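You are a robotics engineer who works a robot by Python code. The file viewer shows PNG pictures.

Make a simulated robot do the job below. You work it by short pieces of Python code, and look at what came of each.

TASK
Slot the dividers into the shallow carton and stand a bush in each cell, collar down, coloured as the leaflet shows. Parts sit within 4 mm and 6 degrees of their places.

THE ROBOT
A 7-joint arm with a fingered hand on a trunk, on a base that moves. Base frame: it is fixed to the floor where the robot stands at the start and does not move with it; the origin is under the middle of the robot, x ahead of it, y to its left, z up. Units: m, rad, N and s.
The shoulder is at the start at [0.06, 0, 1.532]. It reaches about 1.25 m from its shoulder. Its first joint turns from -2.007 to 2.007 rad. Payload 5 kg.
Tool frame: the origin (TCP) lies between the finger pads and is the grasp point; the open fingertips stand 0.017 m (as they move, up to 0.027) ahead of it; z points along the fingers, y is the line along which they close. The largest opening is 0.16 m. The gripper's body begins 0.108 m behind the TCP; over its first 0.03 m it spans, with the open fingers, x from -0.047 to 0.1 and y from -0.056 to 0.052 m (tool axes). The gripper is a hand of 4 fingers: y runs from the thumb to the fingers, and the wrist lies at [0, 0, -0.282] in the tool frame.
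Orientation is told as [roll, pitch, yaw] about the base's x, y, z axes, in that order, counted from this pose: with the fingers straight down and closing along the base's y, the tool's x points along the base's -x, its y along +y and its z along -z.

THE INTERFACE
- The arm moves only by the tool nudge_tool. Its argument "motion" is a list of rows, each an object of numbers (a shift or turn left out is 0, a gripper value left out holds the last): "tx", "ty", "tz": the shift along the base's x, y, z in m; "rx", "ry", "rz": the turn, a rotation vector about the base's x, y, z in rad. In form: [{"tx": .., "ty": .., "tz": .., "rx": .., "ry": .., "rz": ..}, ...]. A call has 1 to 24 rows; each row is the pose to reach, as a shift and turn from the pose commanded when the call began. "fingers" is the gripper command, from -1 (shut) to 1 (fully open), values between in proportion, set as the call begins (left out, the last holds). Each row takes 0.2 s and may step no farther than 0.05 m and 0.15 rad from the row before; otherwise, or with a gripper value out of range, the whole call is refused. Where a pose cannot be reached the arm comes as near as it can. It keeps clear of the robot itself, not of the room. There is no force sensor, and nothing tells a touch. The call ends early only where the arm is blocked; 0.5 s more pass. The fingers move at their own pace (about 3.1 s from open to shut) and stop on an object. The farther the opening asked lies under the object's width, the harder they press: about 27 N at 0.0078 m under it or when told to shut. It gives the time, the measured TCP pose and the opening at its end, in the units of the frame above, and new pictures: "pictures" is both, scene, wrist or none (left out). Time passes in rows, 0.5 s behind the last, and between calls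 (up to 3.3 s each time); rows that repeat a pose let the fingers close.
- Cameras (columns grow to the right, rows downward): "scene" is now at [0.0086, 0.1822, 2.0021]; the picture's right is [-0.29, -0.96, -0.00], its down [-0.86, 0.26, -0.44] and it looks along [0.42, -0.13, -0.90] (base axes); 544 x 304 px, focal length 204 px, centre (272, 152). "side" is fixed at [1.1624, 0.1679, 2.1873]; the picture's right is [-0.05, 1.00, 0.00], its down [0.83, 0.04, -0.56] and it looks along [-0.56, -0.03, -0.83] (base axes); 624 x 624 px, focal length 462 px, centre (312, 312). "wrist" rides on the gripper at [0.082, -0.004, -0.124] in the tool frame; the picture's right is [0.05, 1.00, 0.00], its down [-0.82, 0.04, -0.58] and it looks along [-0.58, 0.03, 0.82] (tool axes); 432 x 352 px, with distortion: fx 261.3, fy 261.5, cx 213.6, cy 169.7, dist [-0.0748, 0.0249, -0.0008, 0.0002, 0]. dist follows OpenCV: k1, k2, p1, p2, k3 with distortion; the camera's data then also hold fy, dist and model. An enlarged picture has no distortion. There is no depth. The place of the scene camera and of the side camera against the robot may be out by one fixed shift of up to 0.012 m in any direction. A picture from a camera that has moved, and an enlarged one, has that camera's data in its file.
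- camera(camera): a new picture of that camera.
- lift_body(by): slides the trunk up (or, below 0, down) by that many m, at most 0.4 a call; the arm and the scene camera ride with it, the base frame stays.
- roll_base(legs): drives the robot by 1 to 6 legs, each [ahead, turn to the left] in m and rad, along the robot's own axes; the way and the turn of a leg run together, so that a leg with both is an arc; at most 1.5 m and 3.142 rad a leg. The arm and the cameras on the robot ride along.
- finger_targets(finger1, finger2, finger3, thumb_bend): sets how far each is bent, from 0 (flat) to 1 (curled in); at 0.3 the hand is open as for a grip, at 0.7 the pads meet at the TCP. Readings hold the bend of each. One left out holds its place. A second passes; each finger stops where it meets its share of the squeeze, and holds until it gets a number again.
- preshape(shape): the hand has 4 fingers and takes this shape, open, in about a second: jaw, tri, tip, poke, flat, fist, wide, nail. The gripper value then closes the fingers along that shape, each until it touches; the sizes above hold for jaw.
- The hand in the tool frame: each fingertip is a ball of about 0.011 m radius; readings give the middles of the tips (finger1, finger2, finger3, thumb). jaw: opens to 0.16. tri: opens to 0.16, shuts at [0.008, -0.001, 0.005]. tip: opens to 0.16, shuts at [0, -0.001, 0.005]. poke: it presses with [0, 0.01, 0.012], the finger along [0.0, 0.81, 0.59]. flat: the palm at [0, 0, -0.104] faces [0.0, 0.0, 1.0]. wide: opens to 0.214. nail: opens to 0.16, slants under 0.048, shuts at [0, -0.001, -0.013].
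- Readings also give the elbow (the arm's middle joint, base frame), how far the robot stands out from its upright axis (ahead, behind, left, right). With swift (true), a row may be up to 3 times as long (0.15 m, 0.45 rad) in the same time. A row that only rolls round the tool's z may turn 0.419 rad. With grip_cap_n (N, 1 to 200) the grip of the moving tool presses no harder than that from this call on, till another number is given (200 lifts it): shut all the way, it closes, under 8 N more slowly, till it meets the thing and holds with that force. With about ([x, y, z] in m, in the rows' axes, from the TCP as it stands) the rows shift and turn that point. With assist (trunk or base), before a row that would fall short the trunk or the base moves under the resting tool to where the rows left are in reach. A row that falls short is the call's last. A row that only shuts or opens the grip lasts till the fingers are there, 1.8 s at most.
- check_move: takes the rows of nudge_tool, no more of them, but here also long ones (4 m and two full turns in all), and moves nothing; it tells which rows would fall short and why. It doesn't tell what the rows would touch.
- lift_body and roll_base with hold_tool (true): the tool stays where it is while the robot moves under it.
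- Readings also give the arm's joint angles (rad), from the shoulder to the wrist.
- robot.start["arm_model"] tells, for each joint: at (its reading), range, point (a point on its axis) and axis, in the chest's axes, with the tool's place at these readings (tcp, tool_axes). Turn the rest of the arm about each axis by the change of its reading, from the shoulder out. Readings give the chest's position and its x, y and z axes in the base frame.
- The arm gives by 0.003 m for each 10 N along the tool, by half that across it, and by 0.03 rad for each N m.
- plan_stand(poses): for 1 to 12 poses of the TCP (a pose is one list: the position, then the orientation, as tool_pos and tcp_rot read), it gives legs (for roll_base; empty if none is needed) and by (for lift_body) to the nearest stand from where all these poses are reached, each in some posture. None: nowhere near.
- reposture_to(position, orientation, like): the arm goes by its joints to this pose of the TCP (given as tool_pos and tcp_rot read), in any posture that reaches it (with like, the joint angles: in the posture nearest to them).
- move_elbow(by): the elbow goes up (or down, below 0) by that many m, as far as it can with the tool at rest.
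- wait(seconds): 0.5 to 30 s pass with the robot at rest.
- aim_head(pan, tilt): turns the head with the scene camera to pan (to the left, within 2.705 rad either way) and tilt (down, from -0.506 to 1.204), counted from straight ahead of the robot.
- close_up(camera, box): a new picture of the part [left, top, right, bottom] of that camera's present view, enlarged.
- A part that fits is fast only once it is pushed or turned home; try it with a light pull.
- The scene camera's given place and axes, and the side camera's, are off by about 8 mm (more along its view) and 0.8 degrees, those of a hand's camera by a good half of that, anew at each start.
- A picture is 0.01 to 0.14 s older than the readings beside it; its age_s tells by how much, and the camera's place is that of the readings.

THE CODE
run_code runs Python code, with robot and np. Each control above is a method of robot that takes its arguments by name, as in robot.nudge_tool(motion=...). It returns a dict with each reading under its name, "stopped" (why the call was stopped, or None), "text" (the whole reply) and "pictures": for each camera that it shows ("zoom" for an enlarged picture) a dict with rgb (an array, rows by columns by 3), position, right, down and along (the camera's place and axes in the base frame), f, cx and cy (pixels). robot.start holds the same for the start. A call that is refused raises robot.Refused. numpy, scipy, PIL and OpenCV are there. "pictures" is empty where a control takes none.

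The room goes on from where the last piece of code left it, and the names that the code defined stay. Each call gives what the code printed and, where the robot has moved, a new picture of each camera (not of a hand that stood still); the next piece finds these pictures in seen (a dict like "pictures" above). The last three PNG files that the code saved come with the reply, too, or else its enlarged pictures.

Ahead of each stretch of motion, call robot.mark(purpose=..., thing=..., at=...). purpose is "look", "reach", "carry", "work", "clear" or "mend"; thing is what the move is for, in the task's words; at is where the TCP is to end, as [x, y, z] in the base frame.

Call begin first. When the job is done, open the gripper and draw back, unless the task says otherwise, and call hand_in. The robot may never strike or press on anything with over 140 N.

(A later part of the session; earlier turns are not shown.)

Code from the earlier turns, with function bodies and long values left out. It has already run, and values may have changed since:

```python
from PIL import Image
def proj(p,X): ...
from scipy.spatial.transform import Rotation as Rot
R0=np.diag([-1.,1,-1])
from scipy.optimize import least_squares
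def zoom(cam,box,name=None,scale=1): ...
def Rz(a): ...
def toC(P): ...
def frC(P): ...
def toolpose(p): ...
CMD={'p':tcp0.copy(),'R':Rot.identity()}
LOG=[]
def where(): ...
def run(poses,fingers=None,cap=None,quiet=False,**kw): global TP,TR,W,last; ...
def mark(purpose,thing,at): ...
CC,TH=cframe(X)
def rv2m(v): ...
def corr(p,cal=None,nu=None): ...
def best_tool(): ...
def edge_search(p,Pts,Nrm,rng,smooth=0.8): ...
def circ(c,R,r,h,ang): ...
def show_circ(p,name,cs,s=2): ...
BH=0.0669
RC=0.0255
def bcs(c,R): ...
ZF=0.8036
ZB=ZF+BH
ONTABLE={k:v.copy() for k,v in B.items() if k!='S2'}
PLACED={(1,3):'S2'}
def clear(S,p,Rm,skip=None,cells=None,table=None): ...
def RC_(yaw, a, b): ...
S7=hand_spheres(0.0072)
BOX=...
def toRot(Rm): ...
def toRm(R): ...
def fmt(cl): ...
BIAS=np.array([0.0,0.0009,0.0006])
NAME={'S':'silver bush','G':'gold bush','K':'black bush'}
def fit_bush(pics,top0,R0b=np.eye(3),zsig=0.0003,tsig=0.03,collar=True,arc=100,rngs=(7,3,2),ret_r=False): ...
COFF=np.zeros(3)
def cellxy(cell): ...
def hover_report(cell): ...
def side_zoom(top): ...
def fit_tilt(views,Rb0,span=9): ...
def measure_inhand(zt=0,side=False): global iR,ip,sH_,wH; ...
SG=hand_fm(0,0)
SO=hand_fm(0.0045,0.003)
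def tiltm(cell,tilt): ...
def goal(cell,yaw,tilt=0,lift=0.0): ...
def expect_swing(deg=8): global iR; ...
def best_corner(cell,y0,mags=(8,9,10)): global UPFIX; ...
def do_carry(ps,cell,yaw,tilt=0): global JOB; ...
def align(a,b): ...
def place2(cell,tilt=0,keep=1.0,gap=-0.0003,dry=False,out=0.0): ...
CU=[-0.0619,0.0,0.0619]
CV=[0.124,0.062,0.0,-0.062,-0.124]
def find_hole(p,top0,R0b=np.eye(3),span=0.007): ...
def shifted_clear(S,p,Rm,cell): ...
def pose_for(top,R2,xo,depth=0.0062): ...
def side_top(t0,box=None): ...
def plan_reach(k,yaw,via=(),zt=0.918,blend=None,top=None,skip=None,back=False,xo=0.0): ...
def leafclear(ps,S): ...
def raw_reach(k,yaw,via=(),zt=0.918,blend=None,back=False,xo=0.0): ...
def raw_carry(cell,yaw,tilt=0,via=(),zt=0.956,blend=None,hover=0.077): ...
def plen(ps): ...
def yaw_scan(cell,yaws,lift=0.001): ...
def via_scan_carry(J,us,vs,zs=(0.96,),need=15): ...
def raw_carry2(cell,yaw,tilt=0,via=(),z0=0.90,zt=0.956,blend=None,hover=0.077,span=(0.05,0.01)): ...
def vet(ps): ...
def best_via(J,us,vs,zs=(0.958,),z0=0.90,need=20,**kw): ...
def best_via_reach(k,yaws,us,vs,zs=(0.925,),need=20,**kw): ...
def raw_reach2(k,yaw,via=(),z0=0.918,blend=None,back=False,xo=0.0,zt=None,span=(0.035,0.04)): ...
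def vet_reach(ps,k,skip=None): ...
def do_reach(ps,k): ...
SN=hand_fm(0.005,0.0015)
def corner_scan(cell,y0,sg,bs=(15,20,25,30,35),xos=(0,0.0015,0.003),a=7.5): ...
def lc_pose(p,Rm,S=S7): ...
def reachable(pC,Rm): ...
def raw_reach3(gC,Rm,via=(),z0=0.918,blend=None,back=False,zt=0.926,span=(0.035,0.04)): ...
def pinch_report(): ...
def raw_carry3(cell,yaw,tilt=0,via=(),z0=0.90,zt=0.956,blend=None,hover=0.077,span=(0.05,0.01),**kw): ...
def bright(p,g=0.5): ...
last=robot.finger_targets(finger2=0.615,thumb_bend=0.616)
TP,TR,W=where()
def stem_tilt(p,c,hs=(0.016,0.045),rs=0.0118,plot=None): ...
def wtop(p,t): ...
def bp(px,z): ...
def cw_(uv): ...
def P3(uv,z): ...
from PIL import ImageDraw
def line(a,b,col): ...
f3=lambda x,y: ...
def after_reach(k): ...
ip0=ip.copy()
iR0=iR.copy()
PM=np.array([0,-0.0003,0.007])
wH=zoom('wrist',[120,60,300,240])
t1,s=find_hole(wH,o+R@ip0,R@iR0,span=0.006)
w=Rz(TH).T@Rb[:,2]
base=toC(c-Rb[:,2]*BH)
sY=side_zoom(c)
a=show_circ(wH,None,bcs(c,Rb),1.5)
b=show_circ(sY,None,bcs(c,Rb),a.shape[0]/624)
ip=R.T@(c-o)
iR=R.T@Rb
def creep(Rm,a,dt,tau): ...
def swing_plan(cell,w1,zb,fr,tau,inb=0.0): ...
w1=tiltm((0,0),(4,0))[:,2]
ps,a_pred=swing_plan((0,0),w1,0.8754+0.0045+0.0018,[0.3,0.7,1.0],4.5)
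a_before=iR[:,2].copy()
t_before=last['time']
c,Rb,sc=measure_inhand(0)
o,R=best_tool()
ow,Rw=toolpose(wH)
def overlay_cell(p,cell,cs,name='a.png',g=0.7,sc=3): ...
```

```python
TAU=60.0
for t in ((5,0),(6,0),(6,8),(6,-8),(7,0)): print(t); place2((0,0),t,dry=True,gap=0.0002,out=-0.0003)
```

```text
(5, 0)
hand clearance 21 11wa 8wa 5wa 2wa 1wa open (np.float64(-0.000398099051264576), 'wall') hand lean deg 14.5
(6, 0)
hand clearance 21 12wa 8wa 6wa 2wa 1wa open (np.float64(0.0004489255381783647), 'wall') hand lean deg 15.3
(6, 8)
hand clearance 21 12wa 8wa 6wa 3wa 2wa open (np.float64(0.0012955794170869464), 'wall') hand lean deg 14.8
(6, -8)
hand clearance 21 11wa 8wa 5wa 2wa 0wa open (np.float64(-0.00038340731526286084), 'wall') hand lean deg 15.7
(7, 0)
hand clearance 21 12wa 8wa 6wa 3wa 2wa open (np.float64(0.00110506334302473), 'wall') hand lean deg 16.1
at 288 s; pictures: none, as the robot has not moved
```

```python
BOX0=list(BOX)
BOX=[(n,c_+np.r_[COFF[:2],0],h_,R_) if n in('wall','div') else (n,c_,h_,R_) for n,c_,h_,R_ in BOX0]
for t in ((7,0),(7,12),(7,20),(8,12),(8,20),(7,28)): print(t,end=' '); place2((0,0),t,dry=True,gap=0.0002,out=-0.0003)
```

```text
(7, 0) hand clearance 21 11wa 8wa 5wa 3wa 2wa open (np.float64(0.0004261388809217257), 'wall') hand lean deg 16.1
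(7, 12) hand clearance 21 11wa 7wa 6wa 4wa 3wa open (np.float64(0.0019395821819543641), 'wall') hand lean deg 15.3
(7, 20) hand clearance 21 11wa 7wa 6wa 5wa 3wa open (np.float64(0.0017986539737046472), 'wall') hand lean deg 14.7
(8, 12) hand clearance 21 11wa 8wa 7wa 4wa 3wa open (np.float64(0.002870876127835202), 'wall') hand lean deg 16.1
(8, 20) hand clearance 21 11wa 7wa 7wa 5wa 4wa open (np.float64(0.0023339571902356374), 'wall') hand lean deg 15.4
(7, 28) hand clearance 21 11wa 6wa 5wa 4wa 4wa open (np.float64(0.0005441321638882338), 'wall') hand lean deg 14.0
at 288 s; pictures: none, as the robot has not moved
```

```python
place2((0,0),(7,15),gap=0.0002,out=-0.0003)
wX=zoom('wrist',[120,60,300,240]); t0=np.r_[cellxy((0,0)),ZB]; cw=wtop(wX,t0); print(((toC(cw)-t0)*1e3).round(1),stem_tilt(wX,cw,hs=(0.012,0.03)),last['bend'])
overlay_cell(wX,(0,0),bcs(cw,np.eye(3))); o,R=best_tool(); print('tool',toC(o),'cmd',toC(CMD['p']))
```

```text
hand clearance 21 11wa 7wa 7wa 4wa 3wa open (np.float64(0.0022930528877663173), 'wall') hand lean deg 15.1
set down: base z 0.8062 off mm [ 0.  -0.9] bend [0.0, 0.65, 0.0, 0.65]
released: top off mm [ 3.4 -2.2] score 0.74 tips [-0.0003, 0.0237, 0.0106] [0.0003, -0.0277, 0.0044]
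[ 3.3 -2.2  0. ] (np.float64(2.8241808933144124), np.float64(5.0), np.float64(-0.0015), 0.0122) [0.0, 0.62, 0.0, 0.62]
tool [-0.054   0.1188  0.8721] cmd [-0.054   0.1168  0.8725]
at 292 s; pictures: scene, wrist, side, b.png, a.png
```

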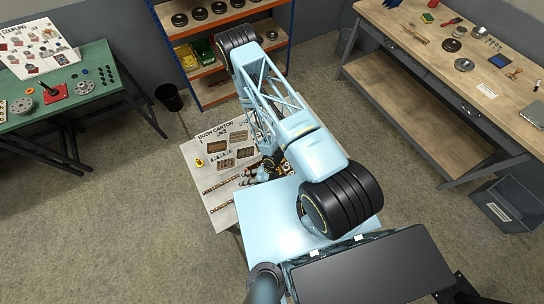

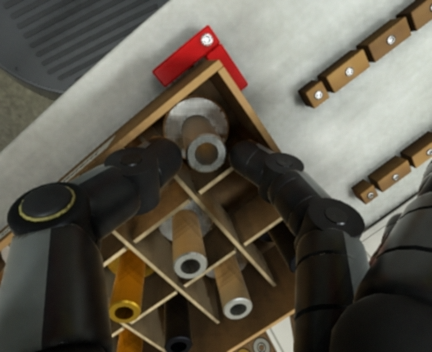

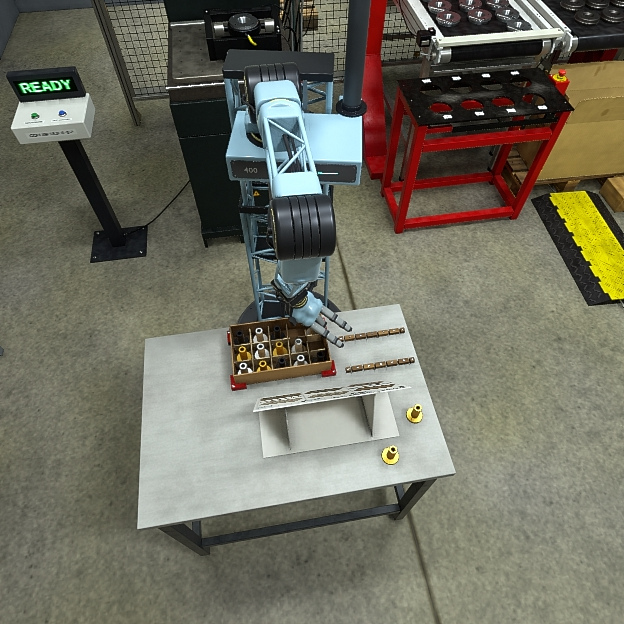

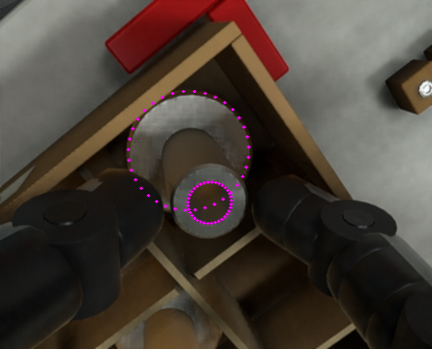

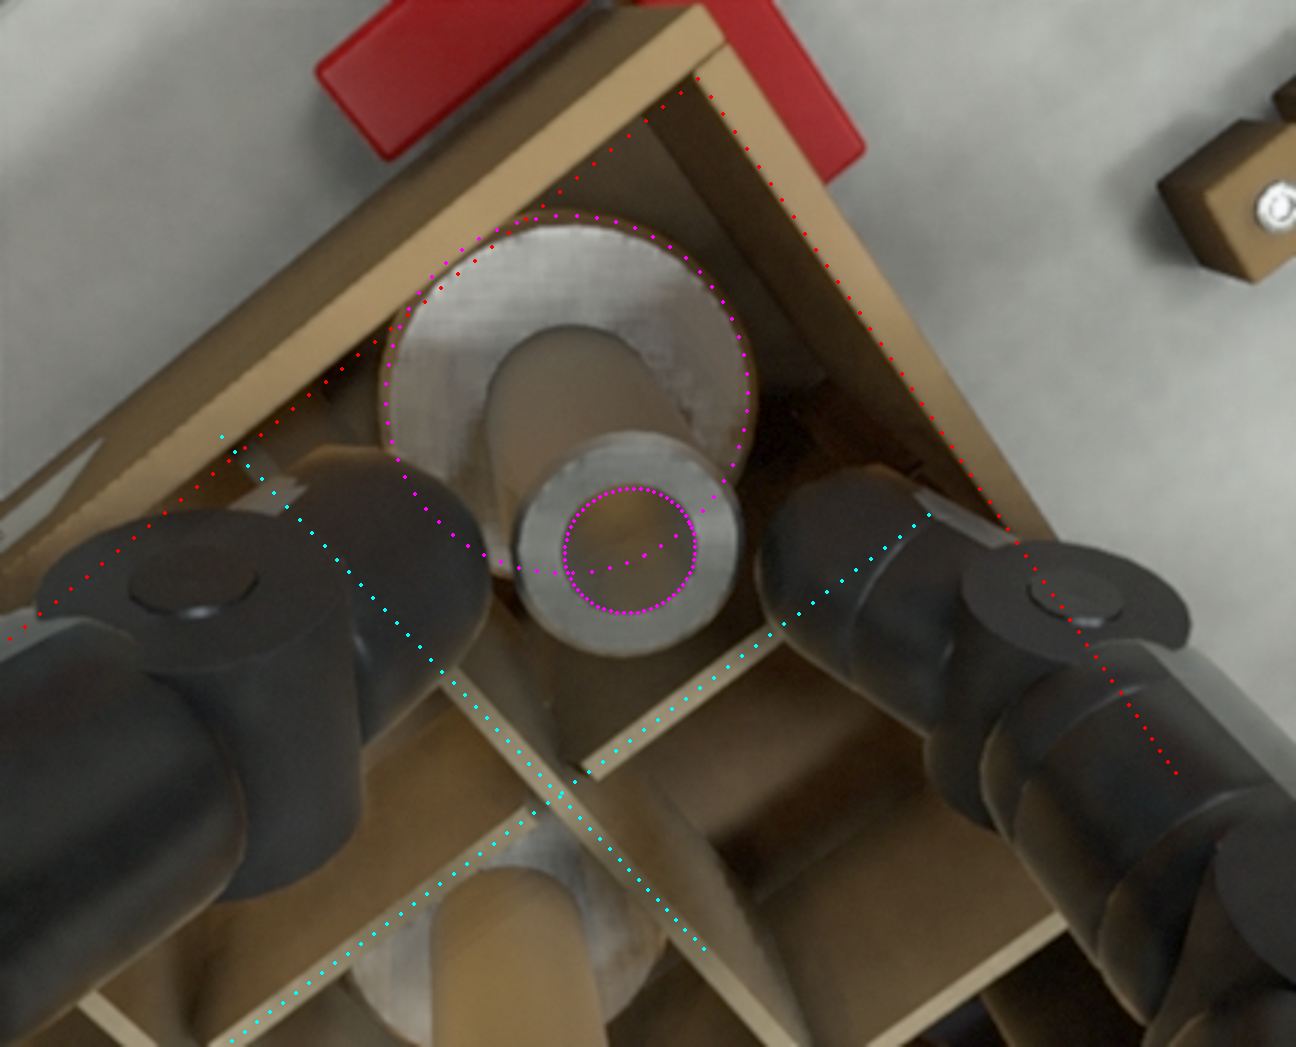

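```python
wR=wX; cR=cw; pinch_report(); Rm=Rz(TH).T@R; pC=toC(o); print('y slope',np.degrees(np.arcsin(Rm[2,1])))
tab={}; off=(toC(cw)-t0)[:2]
def clr(p,Rm): return ' '.join('%.1f%s'%(c_[0]*1e3,str(c_[1])[:3]) for c_ in(clear(S_,p,Rm,(0,0),None,{}) for S_ in(SG,SN,SO)))
for d in (0,0.7,0.85,1): print(d,clr(pC+np.r_[-off*d,0],Rm))
top=toC(cw)+[0,0.001,0]
for b in (-18,-24,-28):
    for xo in (0.003,0.004):
        for yaw in (-41,-39):
            R2=RC_(yaw,8,b); p=pose_for(top,R2,xo,0.0062); print(b,xo,yaw,'now',clr(p,R2),'| after',clr(p+np.r_[-off*0.85,0],R2))
```

```text
stem relative to the pinch: toward camera 3.6 mm, toward finger -0.3 mm, depth 1.9 mm
y slope 8.020769531435926
0 1.6wal 1.4wal 1.2wal
0.7 1.4wal 0.6wal 0.3wal
0.85 1.0wal 0.3wal 0.2wal
1 0.8wal -0.1wal -0.3wal
-18 0.003 -41 now 1.8wal 1.6wal 1.3wal | after 1.0wal 0.4wal -0.7wal
-18 0.003 -39 now 1.8wal 1.6wal 1.4wal | after 1.5wal 0.4wal 0.5wal
-18 0.004 -41 now 1.8wal 1.6wal 1.4wal | after 1.4wal 0.7wal 0.1wal
-18 0.004 -39 now 2.0wal 1.6wal 1.4wal | after 1.8wal 1.0wal 0.5wal
-24 0.003 -41 now 2.8wal 2.6wal 2.1div | after 2.4wal 0.8wal 0.2wal
-24 0.003 -39 now 3.1wal 2.1wal 1.8div | after 2.8wal 0.2wal 0.6wal
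-24 0.004 -41 now 3.0wal 2.5div 1.8div | after 2.8wal 1.5wal 1.0wal
-24 0.004 -39 now 2.9div 2.2div 1.6div | after 2.8wal 0.9wal 1.3wal
-28 0.003 -41 now 3.6wal 2.6wal 2.5div | after 3.0wal 0.8wal 0.8wal
-28 0.003 -39 now 3.7div 2.0wal 2.1div | after 3.4wal 0.1wal 0.5wal
-28 0.004 -41 now 3.7div 2.8div 2.1div | after 3.4wal 1.5wal 1.5wal
-28 0.004 -39 now 3.3div 2.5div 1.8div | after 3.4wal 0.8wal 1.2wal
at 292 s; pictures: none, as the robot has not moved
```

```python
print('TP',toC(TP),'reading',toC(np.array(last['tool_pos'])),'wrist pic',toC(toolpose(wX)[0]),'cmd',toC(CMD['p']),'cR',toC(cR))
TP,TR,W=where(); print('TP now',toC(TP))
for l in LOG[-4:]: print('cmd',toC(l[0]),'read',toC(np.array(l[2]['tool_pos'])),'cam',toC(l[3]))
print(last['text'][:900])
```

```text
TP [-0.0541  0.1181  0.8723] reading [-0.0539  0.1195  0.8718] wrist pic [-0.0535  0.1181  0.8753] cmd [-0.054   0.1168  0.8725] cR [-0.0572  0.1217  0.8705]
TP now [-0.0535  0.1181  0.8753]
cmd [0.1856 0.3829 0.8644] read [0.1854 0.384  0.8628] cam [0.1851 0.3818 0.8652]
cmd [-0.0585  0.1206  0.9501] read [-0.0601  0.1233  0.9502] cam [-0.0597  0.1215  0.9505]
cmd [-0.057   0.1183  0.9479] read [-0.057   0.1226  0.9485] cam [-0.0571  0.1198  0.949 ]
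cmd [-0.054   0.1168  0.8725] read [-0.0544  0.118   0.8728] cam [-0.0541  0.1181  0.8723]
time: 291.6
tool_pos: [0.3211, 0.1165, 0.8718]
tcp_rot: [0.145, 0.224, -0.444]
opening: 0.143
shape: fingers
bend: [0.0, 0.62, 0.0, 0.62]
fingertips: [[0.0298, 0.127, -0.0172], [-0.0003, 0.0237, 0.0106], [-0.0295, 0.1275, -0.0163], [0.0003, -0.0277, 0.0044]]
joint angles: [-0.222, 1.426, -0.035, 2.246, -0.606, -0.52, -0.367]
elbow: [0.5458, 0.1089, 1.5622]
trunk travel left (down, up): [-0.887, 0.103]
robot x, y, heading: [0.0015, -0.0026, 0.005]
stands out: [0.637, 0.31, 0.35, 0.35]
chest position: [0.0003, 0.0009, 1.5336]
chest axes: [[1.0, 0.0, -0.0001], [0.0, 1.0, 0.0], [0.0001, 0.0, 1.0]]
head pan, tilt: [-0.293, 1.119]
at 292 s; pictures: none, as the robot has not moved
```

```python
def fit_cam_to_carton(p,cell,segs,it=(14,6,4)):
    q0=corr(p); x=np.zeros(3)
    def Q(x): q=dict(q0); q['position']=q0['position']+Rz(TH)@x; return q
    for rng in it:
        obs=[]
        for a,b in segs:
            P=np.linspace(P3(a[:2],a[2]),P3(b[:2],b[2]),25); q=Q(x); U=proj(q,P); t=U[-1]-U[0]; t/=np.linalg.norm(t); N=np.tile([t[1],-t[0]],(len(U),1))
            ok=(U[:,0]>8)&(U[:,0]<p['rgb'].shape[1]-8)&(U[:,1]>8)&(U[:,1]<p['rgb'].shape[0]-8)
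            if ok.sum()<3: continue
            E,gm=edge_search(p,U[ok],N[ok],rng/3); obs.append((P[ok],E,N[ok]))
        f=lambda x:np.concatenate([((proj(Q(x),P)-E)*N).sum(1) for P,E,N in obs]+[x/0.004])
        x=least_squares(f,x,loss='soft_l1',f_scale=0.5,x_scale=0.001).x
    return x,Q(x),np.median(np.abs(f(x)))
zr=0.8754; zd=0.8485
segs=[((-0.0913,0.150,zr),(-0.0913,0.135,zr)),((-0.0951,0.152,zr),(-0.0951,0.07,zr)),((-0.0913,0.105,zr),(-0.0913,0.08,zr)),((-0.088,0.1536,zr),(-0.045,0.1536,zr)),((-0.088,0.1574,zr),(-0.04,0.1574,zr))]
x,qq,r_=fit_cam_to_carton(wX,(0,0),segs); print('camera shift mm',(x*1e3).round(1),r_)
hole_px=proj(corr(wX),cw[None])[0]
def bpq(q,px,z):
    d=q['along']+q['right']*(px[0]-q['cx'])/q['f']+q['down']*(px[1]-q['cy'])/q['f']; return toC(q['position']+d*(z-q['position'][2])/d[2])
print('bush off',((bpq(qq,hole_px,ZB)-t0)*1e3).round(1))
for dz in (0,-0.003):
    q=dict(corr(wX)); q['position']=q['position']+[0,0,dz]
    print(dz,[(n,((bpq(q,px,z)[:2]-cw_(uv))*1e3).round(1).tolist()) for n,px,z,uv in(('corner',f3(694,74),zr,(-0.0913,0.1536)),('outer',f3(700,4),zr,(-0.0951,0.1574)),('cross',f3(565,797),zd,(-0.031,0.0933)),('hole',hole_px,ZB,(-0.0619,0.124)))])
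cj,Rj,ql,dr_=fit_bush([wX],cw,zsig=0.003,tsig=0.001,collar=True,ret_r=True); print('free-height fit',((toC(cj)-t0)*1e3).round(1),ql,dr_)
```

```text
camera shift mm [ 1.8  1.1 -7.4] 0.12611808699588795
bush off [ 2.4 -0.3 -0. ]
0 [('corner', [-0.5, -0.1]), ('outer', [-1.0, -0.1]), ('cross', [0.8, 0.1]), ('hole', [3.3, -2.2])]
-0.003 [('corner', [-0.9, -0.4]), ('outer', [-1.3, -0.5]), ('cross', [-0.7, 0.9]), ('hole', [2.3, -1.9])]
free-height fit [ 3.2 -2.2  0.7] 0.39895283903375495 [ 0.0001 -0.0001]
at 292 s; pictures: none, as the robot has not moved
```

```python
top=t0+[0.0033,-0.0021,0]; bC=np.array([0.0003,0.0013,0.0008]); R2=RC_(-40,7.5,-26); p=pose_for(top,R2,0.0035,0.0062)
print('now',clr(p,R2),'after',clr(p+[-0.003,0.002,0],R2),'move',((p-bC-toC(CMD['p']))*1e3).round(1))
p1=frC(p-bC); R1=toRot(R2); rv=(R1*CMD['R'].inv()).as_rotvec(); piv=PM
ps=[]; m0=CMD['p']+CMD['R'].as_matrix()@R0@piv; m1=p1+R1.as_matrix()@R0@piv
for f in (0.5,1.0):
    Rf=Rot.from_rotvec(rv*f)*CMD['R']; ps.append((m0+(m1-m0)*f-Rf.as_matrix()@R0@piv,Rf))
print(np.linalg.norm(rv),[clr(toC(pp)+bC,toRm(RR)) for pp,RR in ps])
mark('mend',NAME['S'],p1); run(ps,quiet=True)
wR=zoom('wrist',[120,60,300,240]); cR=wtop(wR,top); print('bush',((toC(cR)-t0)*1e3).round(1),'tool',toC(toolpose(wR)[0]),toC(np.array(last['tool_pos']))); pinch_report()
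overlay_cell(wR,(0,0),bcs(cR,np.eye(3)))
```

```text
now 3.0div 2.3div 1.8div after 3.5wal 1.5wal 1.5wal move [ 1.  -1.1 -2.8]
0.23141433283982868 ['3.4wal 2.9div 2.6div', '3.0div 2.3div 1.8div']
bush [ 2.7 -2.1 -0. ] tool [-0.0534  0.1163  0.87  ] [-0.0541  0.1171  0.8701]
stem relative to the pinch: toward camera 3.8 mm, toward finger 0.5 mm, depth 6.7 mm
at 293 s; pictures: scene, wrist, side, a.png
```

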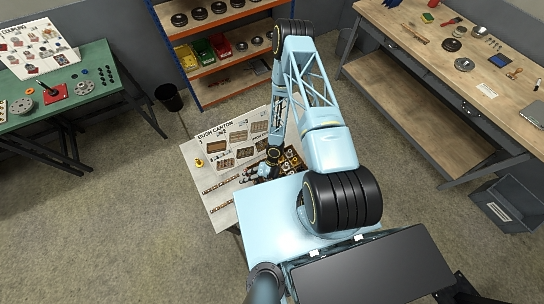

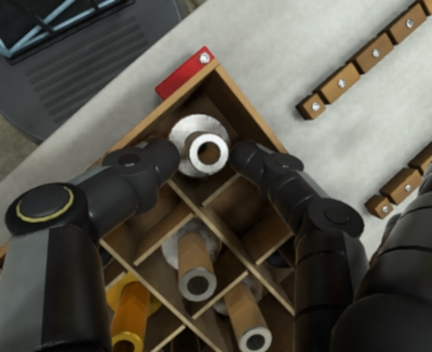

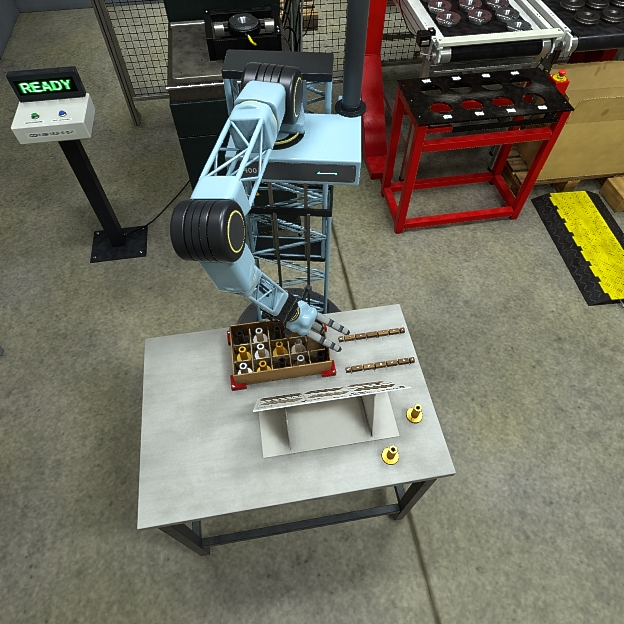

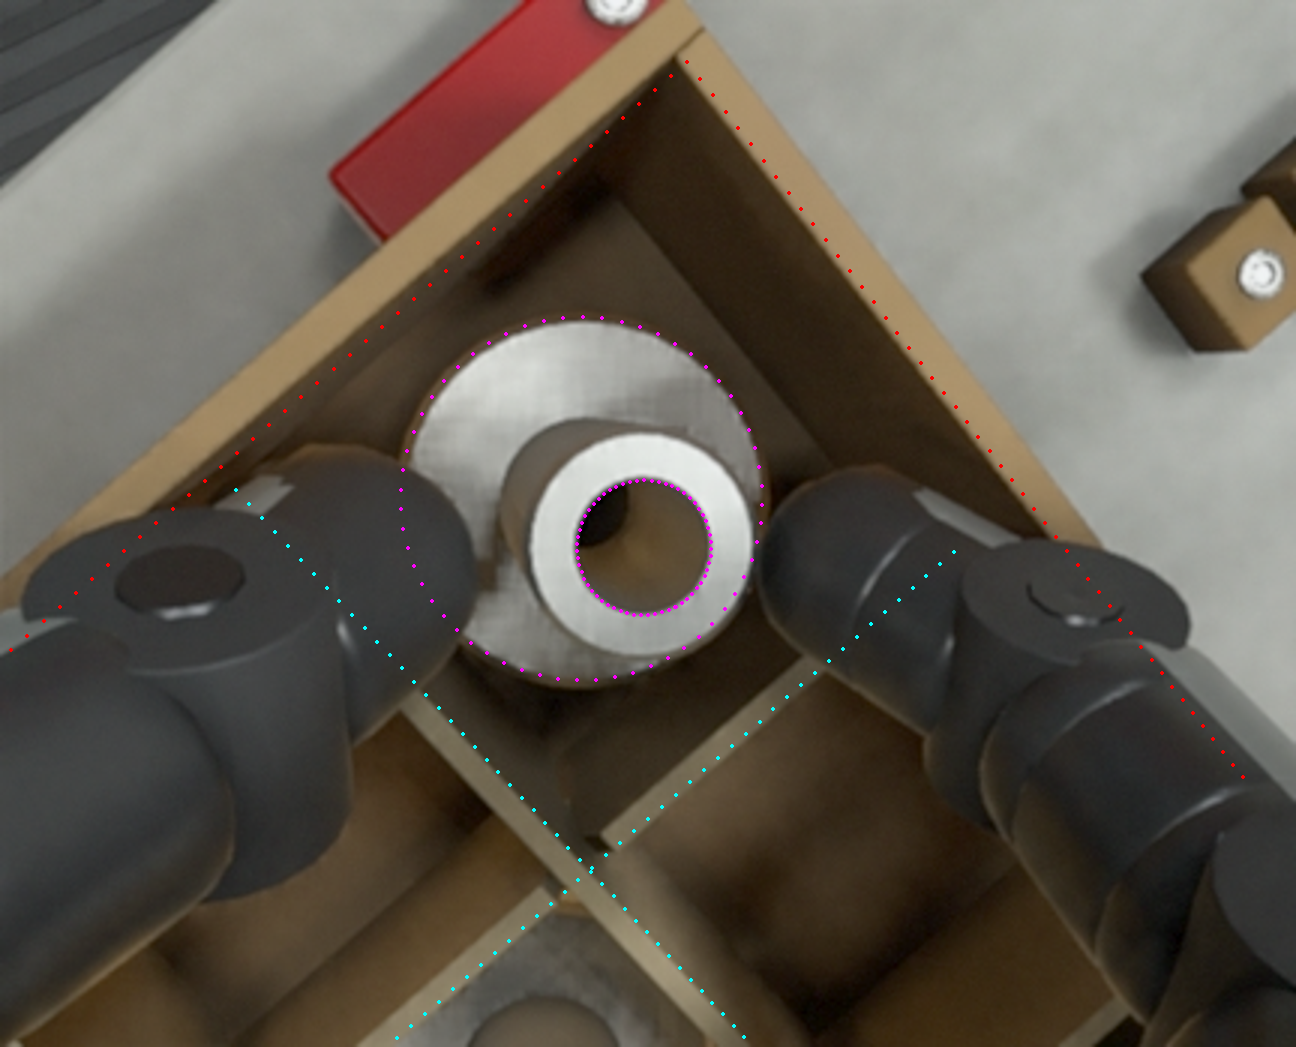

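```python
last=robot.finger_targets(finger1=0.0,finger2=0.70,finger3=0.0,thumb_bend=0.655); TP,TR,W=where(); print(last['fingertips'][1],last['fingertips'][3],last['bend'])
assert 0.036<last['fingertips'][1][1]-last['fingertips'][3][1]<0.046
sh=Rz(TH)@np.array([-0.003,0.0015,0]); p0=CMD['p'].copy(); up=np.array([0,0,0.0028])
mark('mend',NAME['S'],p0+sh)
run([(p0+up,CMD['R']),(p0+up+sh,CMD['R'])],quiet=True)
def cell_measure(zt):
    p=zoom('wrist',[120,60,300,240]); c0=wtop(p,t0+[0,0,zt]); c,Rb,ql=fit_bush([p],c0,zsig=0.0005,tsig=0.05,collar=True,arc=70,rngs=(5,3,2))
    Rb2,sc=fit_tilt([(p,c,1)],np.eye(3),span=5.4)
    segs=[((-0.0913,0.150,zr),(-0.0913,0.10,zr)),((-0.0951,0.150,zr),(-0.0951,0.10,zr)),((-0.088,0.1536,zr),(-0.045,0.1536,zr)),((-0.088,0.1574,zr),(-0.045,0.1574,zr))]
    q0=corr(p); d=[]
    for (a,b),ax in zip(segs,(0,0,1,1)):
        P=np.linspace(P3(a[:2],a[2]),P3(b[:2],b[2]),25); U=proj(q0,P); t=U[-1]-U[0]; t/=np.linalg.norm(t); N=np.tile([t[1],-t[0]],(25,1)); ok=(U.min(1)>8)
        E,gm=edge_search(p,U[ok],N[ok],5); d.append(np.median([(bpq(q0,e,zr)-toC(P_))[ax] for e,P_ in zip(E,P[ok])]))
    sh_=np.array([np.mean(d[:2]),np.mean(d[2:])]); print('walls seen off mm',(np.array(d)*1e3).round(1))
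    for n,Rx in(('edge fit',Rb),('outline',Rb2)):
        base=toC(c-Rx[:,2]*BH); print(n,'top',((toC(c)[:2]-t0[:2]-sh_)*1e3).round(1),'base',((base[:2]-t0[:2]-sh_)*1e3).round(1),'tilt',np.degrees(Rz(TH).T@Rx[:,2])[:2].round(1),'z %.4f'%base[2])
    overlay_cell(p,(0,0),bcs(c,Rb2)); return p,c,Rb2,sh_
wX,c,Rb,sh_=cell_measure(0.0025); print(last['fingertips'][1],last['fingertips'][3],'tool',toC(best_tool()[0]),'cmd',toC(CMD['p']))
```

```text
[-0.0002, 0.018, 0.0092] [0.0003, -0.0226, 0.0048] [0.0, 0.65, 0.0, 0.66]
walls seen off mm [-0.1 -0.2 -1.4 -1.4]
edge fit top [-0.3  1.1] base [-0.8 -2.3] tilt [0.5 2.9] z 0.8061
outline top [-0.3  1.1] base [-2.  -3.2] tilt [1.5 3.7] z 0.8062
[0.0, 0.0181, 0.0098] [0.0004, -0.0214, 0.0043] tool [-0.0561  0.1182  0.8722] cmd [-0.056   0.1171  0.8726]
at 295 s; pictures: scene, wrist, side, a.png
```

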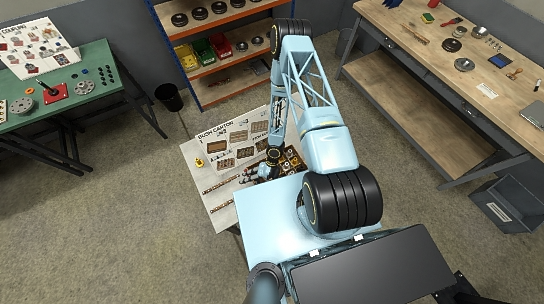

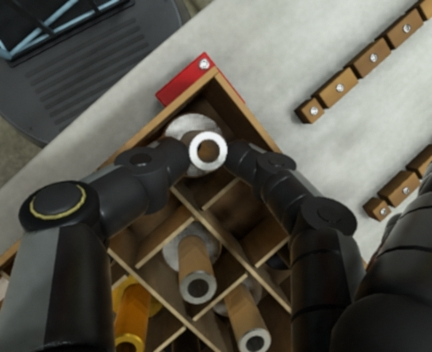

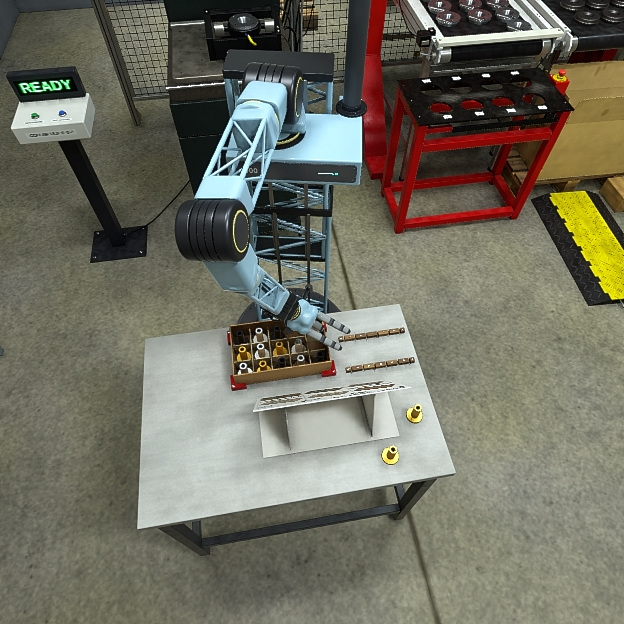

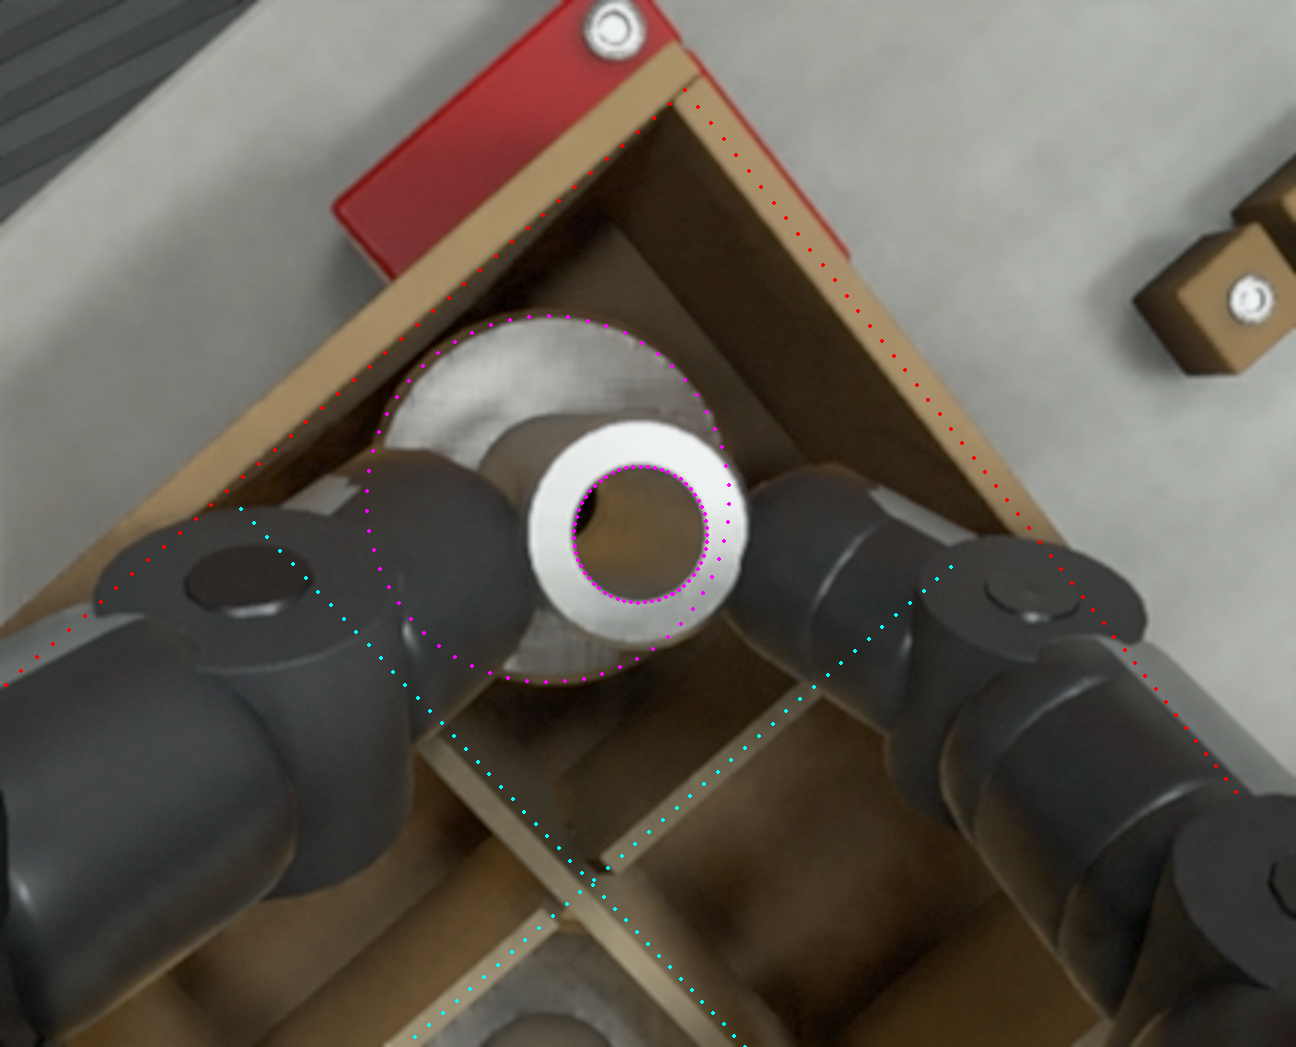

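```python
ow,Rw=toolpose(wX); ipw=Rw.T@(c-ow); aw=Rw.T@Rb[:,2]
w0=Rz(TH).T@Rb[:,2]; w1=np.r_[np.radians([0.5,1.2]),1]; w1/=np.linalg.norm(w1)
Rm0=Rz(TH).T@Rw; Rm1=align(w0,w1)@Rm0; Lb=ipw-aw*BH
b0=toC(ow)+Rm0@Lb; b0rel=np.r_[b0[:2]-sh_,b0[2]]; b1rel=np.r_[t0[:2]+[-0.0001,-0.0002],ZF+0.0006]
pC1=b1rel-Rm1@Lb; pC0=b0rel-Rm0@Lb; print('tcp move mm',((pC1-pC0)*1e3).round(1),'clear',clr(pC1,Rm1),'before',clr(pC0,Rm0))
dR=Rot.from_matrix(Rz(TH)@align(w0,w1)@Rz(TH).T); d=Rz(TH)@(pC1-pC0); p0=CMD['p'].copy(); R1=dR*CMD['R']
ps=[(p0+d*[1,1,0],R1),(p0+d*[1,1,0.6],R1),(p0+d,R1)]
```

```text
tcp move mm [ 0.8  0.2 -2. ] clear 0.9wal 0.6wal 0.4wal before 4.2wal 1.6wal 2.0wal
at 295 s; pictures: none, as the robot has not moved
```

```python
def opt(tu,tv,dyaw=0,zb=0.0006,bo=(-0.0001,-0.0002)):
    w1=np.r_[np.radians([tu,tv]),1]; w1/=np.linalg.norm(w1); D=align(Rz(np.radians(dyaw))@w0,w1)@Rz(np.radians(dyaw)); Rm1=D@Rm0
    pC1=np.r_[t0[:2]+bo,ZF+zb+RC*np.hypot(*w1[:2])*0.6]-Rm1@Lb; return pC1,Rm1,D
for tu,tv in((0.5,1.2),(1.5,1.2),(1.5,2),(2.5,1.2),(2.5,2),(2.5,0.5),(1.5,3)):
    for dyaw in (0,-3):
        pC1,Rm1,D=opt(tu,tv,dyaw); print(tu,tv,dyaw,((pC1-pC0)*1e3).round(1),clr(pC1,Rm1),[clear(S_,pC1,Rm1,(0,0),None,{})[2] for S_ in(SG,SN,SO)])
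```

```text
0.5 1.2 0 [ 0.8  0.2 -1.7] 1.2wal 1.0wal 0.7wal [110, 110, 110]
0.5 1.2 -3 [ 0.5 -0.1 -1.7] 1.2wal 0.9wal 0.2wal [110, 110, 109]
1.5 1.2 0 [ 1.9  0.2 -1.6] 2.1wal 1.1wal 1.4wal [110, 71, 110]
1.5 1.2 -3 [ 1.6 -0.1 -1.6] 1.9wal 1.7wal 1.4wal [110, 110, 110]
1.5 2 0 [ 1.9  1.1 -1.4] 2.6wal 0.3wal 0.6wal [110, 71, 71]
1.5 2 -3 [ 1.6  0.8 -1.4] 2.4wal 1.3wal 1.7wal [110, 71, 71]
2.5 1.2 0 [ 3.1  0.2 -1.5] 3.4wal 1.1wal 1.5wal [110, 71, 71]
2.5 1.2 -3 [ 2.8 -0.1 -1.5] 2.7wal 2.2wal 2.2wal [110, 71, 110]
2.5 2 0 [ 3.1  1.1 -1.4] 3.8wal 0.3wal 0.7wal [110, 71, 71]
2.5 2 -3 [ 2.8  0.8 -1.4] 3.2wal 1.4wal 1.7wal [110, 71, 71]
2.5 0.5 0 [ 3.1 -0.6 -1.7] 3.1wal 1.8wal 1.7wal [110, 71, 110]
2.5 0.5 -3 [ 2.7 -0.9 -1.7] 2.3wal 2.0wal 1.8wal [110, 110, 110]
1.5 3 0 [ 1.9  2.2 -1.1] 2.9wal -0.7wal -0.4wal [71, 71, 71]
1.5 3 -3 [ 1.6  1.9 -1.1] 3.1wal 0.3wal 0.7wal [110, 71, 71]
at 295 s; pictures: none, as the robot has not moved
```

```python
pC1,Rm1,D=opt(1.6,1.6,-3); d=Rz(TH)@(pC1-pC0); p0=CMD['p'].copy(); R1=Rot.from_matrix(Rz(TH)@D@Rz(TH).T)*CMD['R']
mark('mend',NAME['S'],p0+d); run([(p0+d*[1,1,0],R1),(p0+d*[1,1,0.5],R1),(p0+d,R1)],quiet=True)
wX,c,Rb,sh_=cell_measure(0.0008); Image.open('a.png').resize((864,698)).save('b.png')
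mark('clear',NAME['S'],CMD['p']+[0,0,0.05])
last=robot.finger_targets(finger2=0.622,thumb_bend=0.627); TP,TR,W=where(); print(last['fingertips'][1],last['fingertips'][3],last['bend'])
wX,c,Rb,sh_=cell_measure(0.0); print('tool',toC(best_tool()[0]),'cmd',toC(CMD['p']))
```

```text
walls seen off mm [-0.3 -0.4 -1.  -0.8]
edge fit top [1.4 1.7] base [1.6 0. ] tilt [-0.2  1.4] z 0.8044
outline top [1.4 1.7] base [-0.   0.1] tilt [1.2 1.3] z 0.8044
[0.0003, 0.0225, 0.0098] [0.0006, -0.0241, 0.0073] [0.0, 0.63, 0.0, 0.67]
walls seen off mm [-0.3 -0.4 -1.1 -1. ]
edge fit top [1.7 1.8] base [2.5 0.8] tilt [-0.7  0.8] z 0.8036
outline top [1.7 1.8] base [1.5 0.9] tilt [0.2 0.7] z 0.8036
tool [-0.0549  0.1183  0.871 ] cmd [-0.0543  0.1175  0.8711]
at 297 s; pictures: scene, wrist, side, b.png, a.png
```

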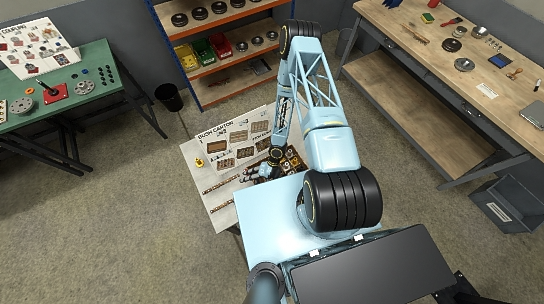

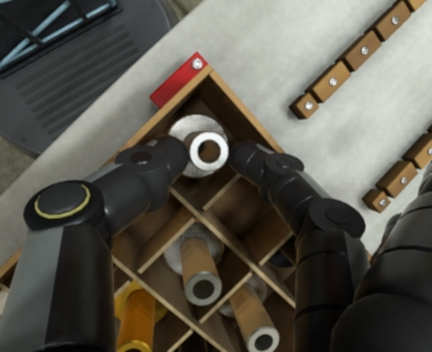

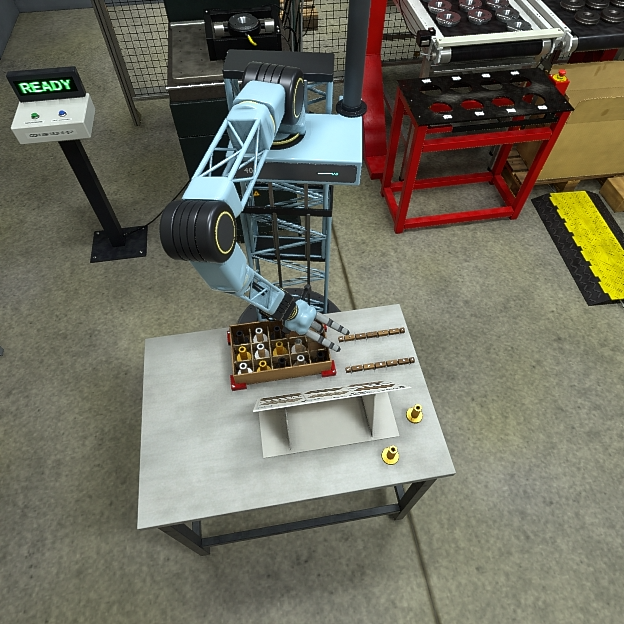

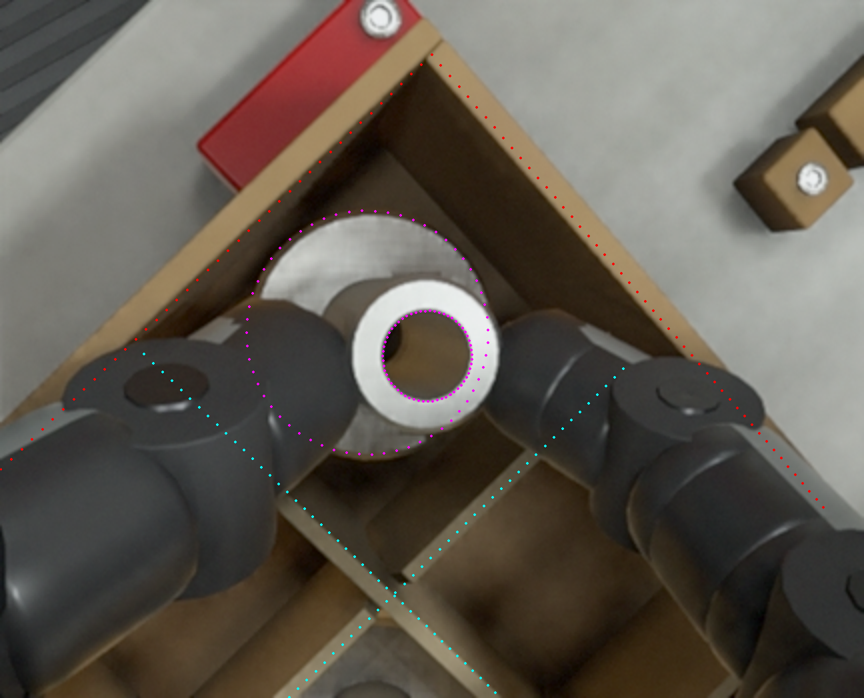

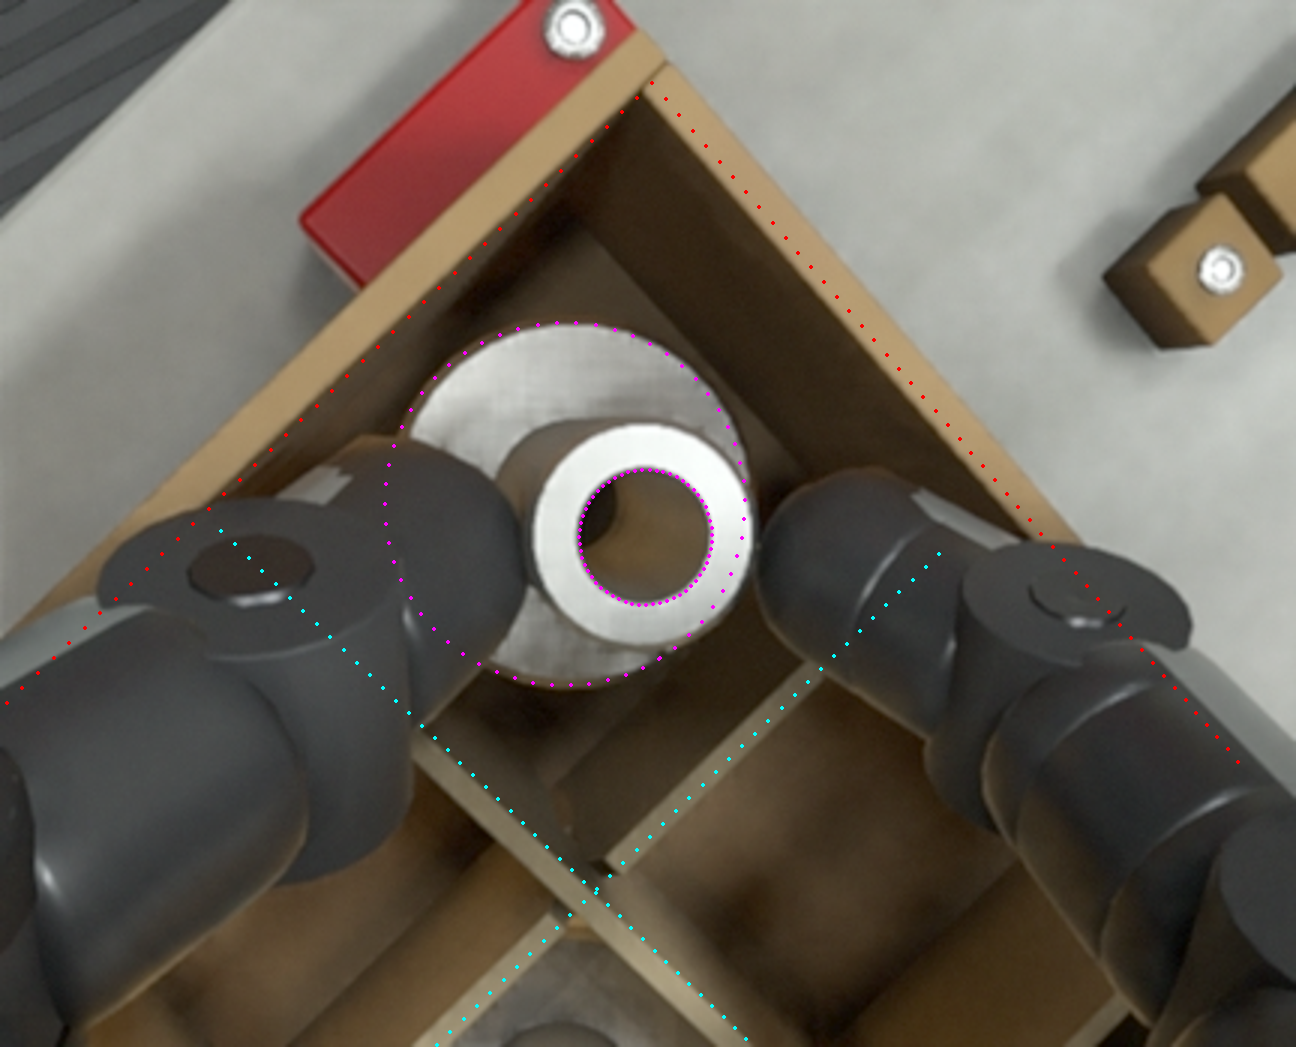

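```python
PLACED[(0,0)]=PLACED.pop((0,0)); print(ONTABLE,list(PLACED))
for k in('G4','G5'):
  for b in(-10,-5,0,5,10,15):
    row=[]
    for yaw in(-180,-165,-150,-135,-120,-105,-90,-75,-60,-45):
        R2=RC_(yaw,5,b); p=pose_for(ONTABLE[k],R2,0,0.008); c_=min((clear(S7,p+[0,0,dz],R2,k) for dz in(0,0.03,0.06)),key=lambda t:t[0]); row.append('%d:%.0f%s'%(yaw,c_[0]*1e3,str(c_[1])[:2]))
    print(k,b,' '.join(row))
for cell,yaws in(((1,0),(-125,-115,-110,-105,-100,-90,-80,-70,-60,-55)),((0,1),(-200,-190,-180,-170,-160,-150,-30,-20,-10,0,10,20,30))):
  for b in(-10,0,5,10,15):
    row=[]
    for yaw in yaws:
        R2=RC_(yaw,8,b); p=pose_for(np.r_[cellxy(cell),ZB+0.0005],R2,0,0.0075); row.append('%d:%.1f/%.1f'%(yaw,clear(SG,p,R2,cell,None,{})[0]*1e3,clear(SO,p,R2,cell,None,{})[0]*1e3))
    print(cell,b,' '.join(row))
```

```text
{'G4': array([0.2886, 0.3885, 0.8652]), 'G5': array([0.4002, 0.2804, 0.8652])} [(1, 3), (0, 3), (1, 4), (0, 4), (2, 4), (0, 2), (2, 3), (2, 2), (1, 1), (1, 2), (2, 1), (2, 0), (0, 0)]
G4 -10 -180:-16le -165:-17le -150:-17le -135:-20le -120:-23le -105:-22le -90:-17le -75:-24le -60:-27le -45:-26le
G4 -5 -180:-16le -165:-15le -150:-12le -135:-10le -120:-12le -105:-17le -90:-17le -75:-16le -60:-23le -45:-23le
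G4 0 -180:-16le -165:-15le -150:-7le -135:-2le -120:-1le -105:-8le -90:-13le -75:-14le -60:-12le -45:-19le
G4 5 -180:-18le -165:-9le -150:0le -135:6le -120:10le -105:4le -90:-1le -75:-2le -60:-2le -45:-9le
G4 10 -180:-14le -165:-3le -150:8le -135:15le -120:21le -105:15le -90:11le -75:10le -60:8le -45:-2le
G4 15 -180:-9le -165:4le -150:11G5 -135:24le -120:28G5 -105:27le -90:24le -75:21le -60:19le -45:3le
G5 -10 -180:-8le -165:-8le -150:-5le -135:-7le -120:-4le -105:4le -90:17le -75:18gu -60:21gu -45:14le
G5 -5 -180:5le -165:4le -150:6le -135:2le -120:2le -105:7le -90:17le -75:15le -60:16le -45:4le
G5 0 -180:19le -165:18le -150:18le -135:12le -120:9le -105:11le -90:17le -75:11le -60:9le -45:-3le
G5 5 -180:31le -165:30le -150:30le -135:21le -120:16le -105:15le -90:17le -75:7le -60:2le -45:-2le
G5 10 -180:42le -165:41le -150:40le -135:31le -120:23le -105:19le -90:17le -75:4le -60:-4le -45:-7le
G5 15 -180:48ta -165:48ta -150:48ta -135:39le -120:30le -105:22le -90:17le -75:3le -60:-8le -45:-14le
(1, 0) -10 -125:-1.3/-1.6 -115:0.5/-0.8 -110:1.7/0.7 -105:1.4/0.7 -100:1.3/0.7 -90:1.3/0.7 -80:1.6/0.7 -70:2.5/0.8 -60:2.9/2.1 -55:3.3/2.1
(1, 0) 0 -125:-1.8/-3.5 -115:-1.1/-1.4 -110:1.4/0.9 -105:1.8/1.3 -100:1.8/1.3 -90:1.8/1.3 -80:1.8/1.3 -70:1.9/1.3 -60:2.5/1.3 -55:3.2/1.5
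(1, 0) 5 -125:-2.9/-4.5 -115:-1.8/-0.8 -110:0.1/-0.3 -105:2.1/1.0 -100:1.9/1.0 -90:1.5/1.0 -80:1.5/1.0 -70:1.7/1.0 -60:2.5/1.0 -55:3.3/1.5
(1, 0) 10 -125:-4.0/-5.5 -115:-1.5/-0.9 -110:-1.3/-1.0 -105:1.7/0.7 -100:1.6/0.7 -90:1.3/0.7 -80:1.3/0.7 -70:1.7/0.7 -60:2.0/1.0 -55:2.0/0.6
(1, 0) 15 -125:-5.2/-6.6 -115:-1.1/-2.3 -110:-1.1/-0.8 -105:0.8/0.2 -100:1.4/0.6 -90:1.2/0.6 -80:1.2/0.6 -70:1.7/0.6 -60:0.5/1.0 -55:0.5/-0.6
(0, 1) -10 -200:1.7/0.7 -190:1.3/0.7 -180:1.3/0.7 -170:1.6/0.7 -160:-1.3/-0.9 -150:-2.1/-3.5 -30:-0.6/-0.9 -20:1.5/0.5 -10:1.2/0.7 0:1.2/0.7 10:1.4/0.7 20:2.2/0.8 30:2.8/1.8
(0, 1) 0 -200:1.9/1.3 -190:1.8/1.3 -180:1.8/1.3 -170:1.8/1.3 -160:1.3/0.7 -150:-0.7/-1.6 -30:-0.7/-1.6 -20:1.3/0.7 -10:1.7/1.3 0:1.7/1.3 10:1.7/1.3 20:1.8/1.3 30:2.3/1.3
(0, 1) 5 -200:2.2/1.1 -190:1.9/1.0 -180:1.5/1.0 -170:1.5/1.0 -160:1.7/1.0 -150:-0.6/-1.6 -30:-1.3/-2.3 -20:0.1/-0.3 -10:1.7/1.0 0:1.4/1.0 10:1.4/1.0 20:1.6/1.0 30:2.3/1.0
(0, 1) 10 -200:2.5/0.8 -190:1.6/0.7 -180:1.3/0.7 -170:1.3/0.7 -160:1.7/0.7 -150:-0.6/-0.9 -30:-2.1/-3.5 -20:-1.3/-0.9 -10:1.4/0.7 0:1.2/0.7 10:1.2/0.7 20:1.5/0.7 30:2.0/0.9
(0, 1) 15 -200:2.2/0.6 -190:1.4/0.6 -180:1.2/0.6 -170:1.2/0.6 -160:1.7/0.6 -150:0.4/-0.1 -30:-3.4/-4.8 -20:-1.0/-0.9 -10:1.2/0.6 0:1.1/0.6 10:1.1/0.6 20:1.5/0.5 30:0.5/0.9
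at 297 s; pictures: none, as the robot has not moved
```

```python
AB=(5,15); R2=RC_(-85,*AB); gC=pose_for(ONTABLE['G4'],R2,0.0005,0.0072); print(reachable(gC,R2)); res=[]
for u in (0.02,0.06,0.10,0.14):
    for v in (0.36,0.39,0.42):
        for sp in (0.04,0.15,0.25):
            ps=raw_reach3(gC,R2,via=[(u,v,0.93)],back=True,span=(0.035,sp)); res.append((round(leafclear(ps,S7)*1000),round(float(plen(ps)),3),len(ps),u,v,sp))
print(sorted([r for r in res if r[0]>=19],key=lambda r:r[1])[:5],max(res))
```

```text
every row is in reach
[(21, 0.583, 19, 0.06, 0.36, 0.04), (21, 0.583, 19, 0.06, 0.36, 0.15), (21, 0.584, 19, 0.1, 0.39, 0.04), (19, 0.584, 19, 0.1, 0.39, 0.15), (21, 0.604, 20, 0.06, 0.39, 0.25)] (21, 0.655, 21, 0.02, 0.42, 0.25)
at 297 s; pictures: scene, wrist, side
```

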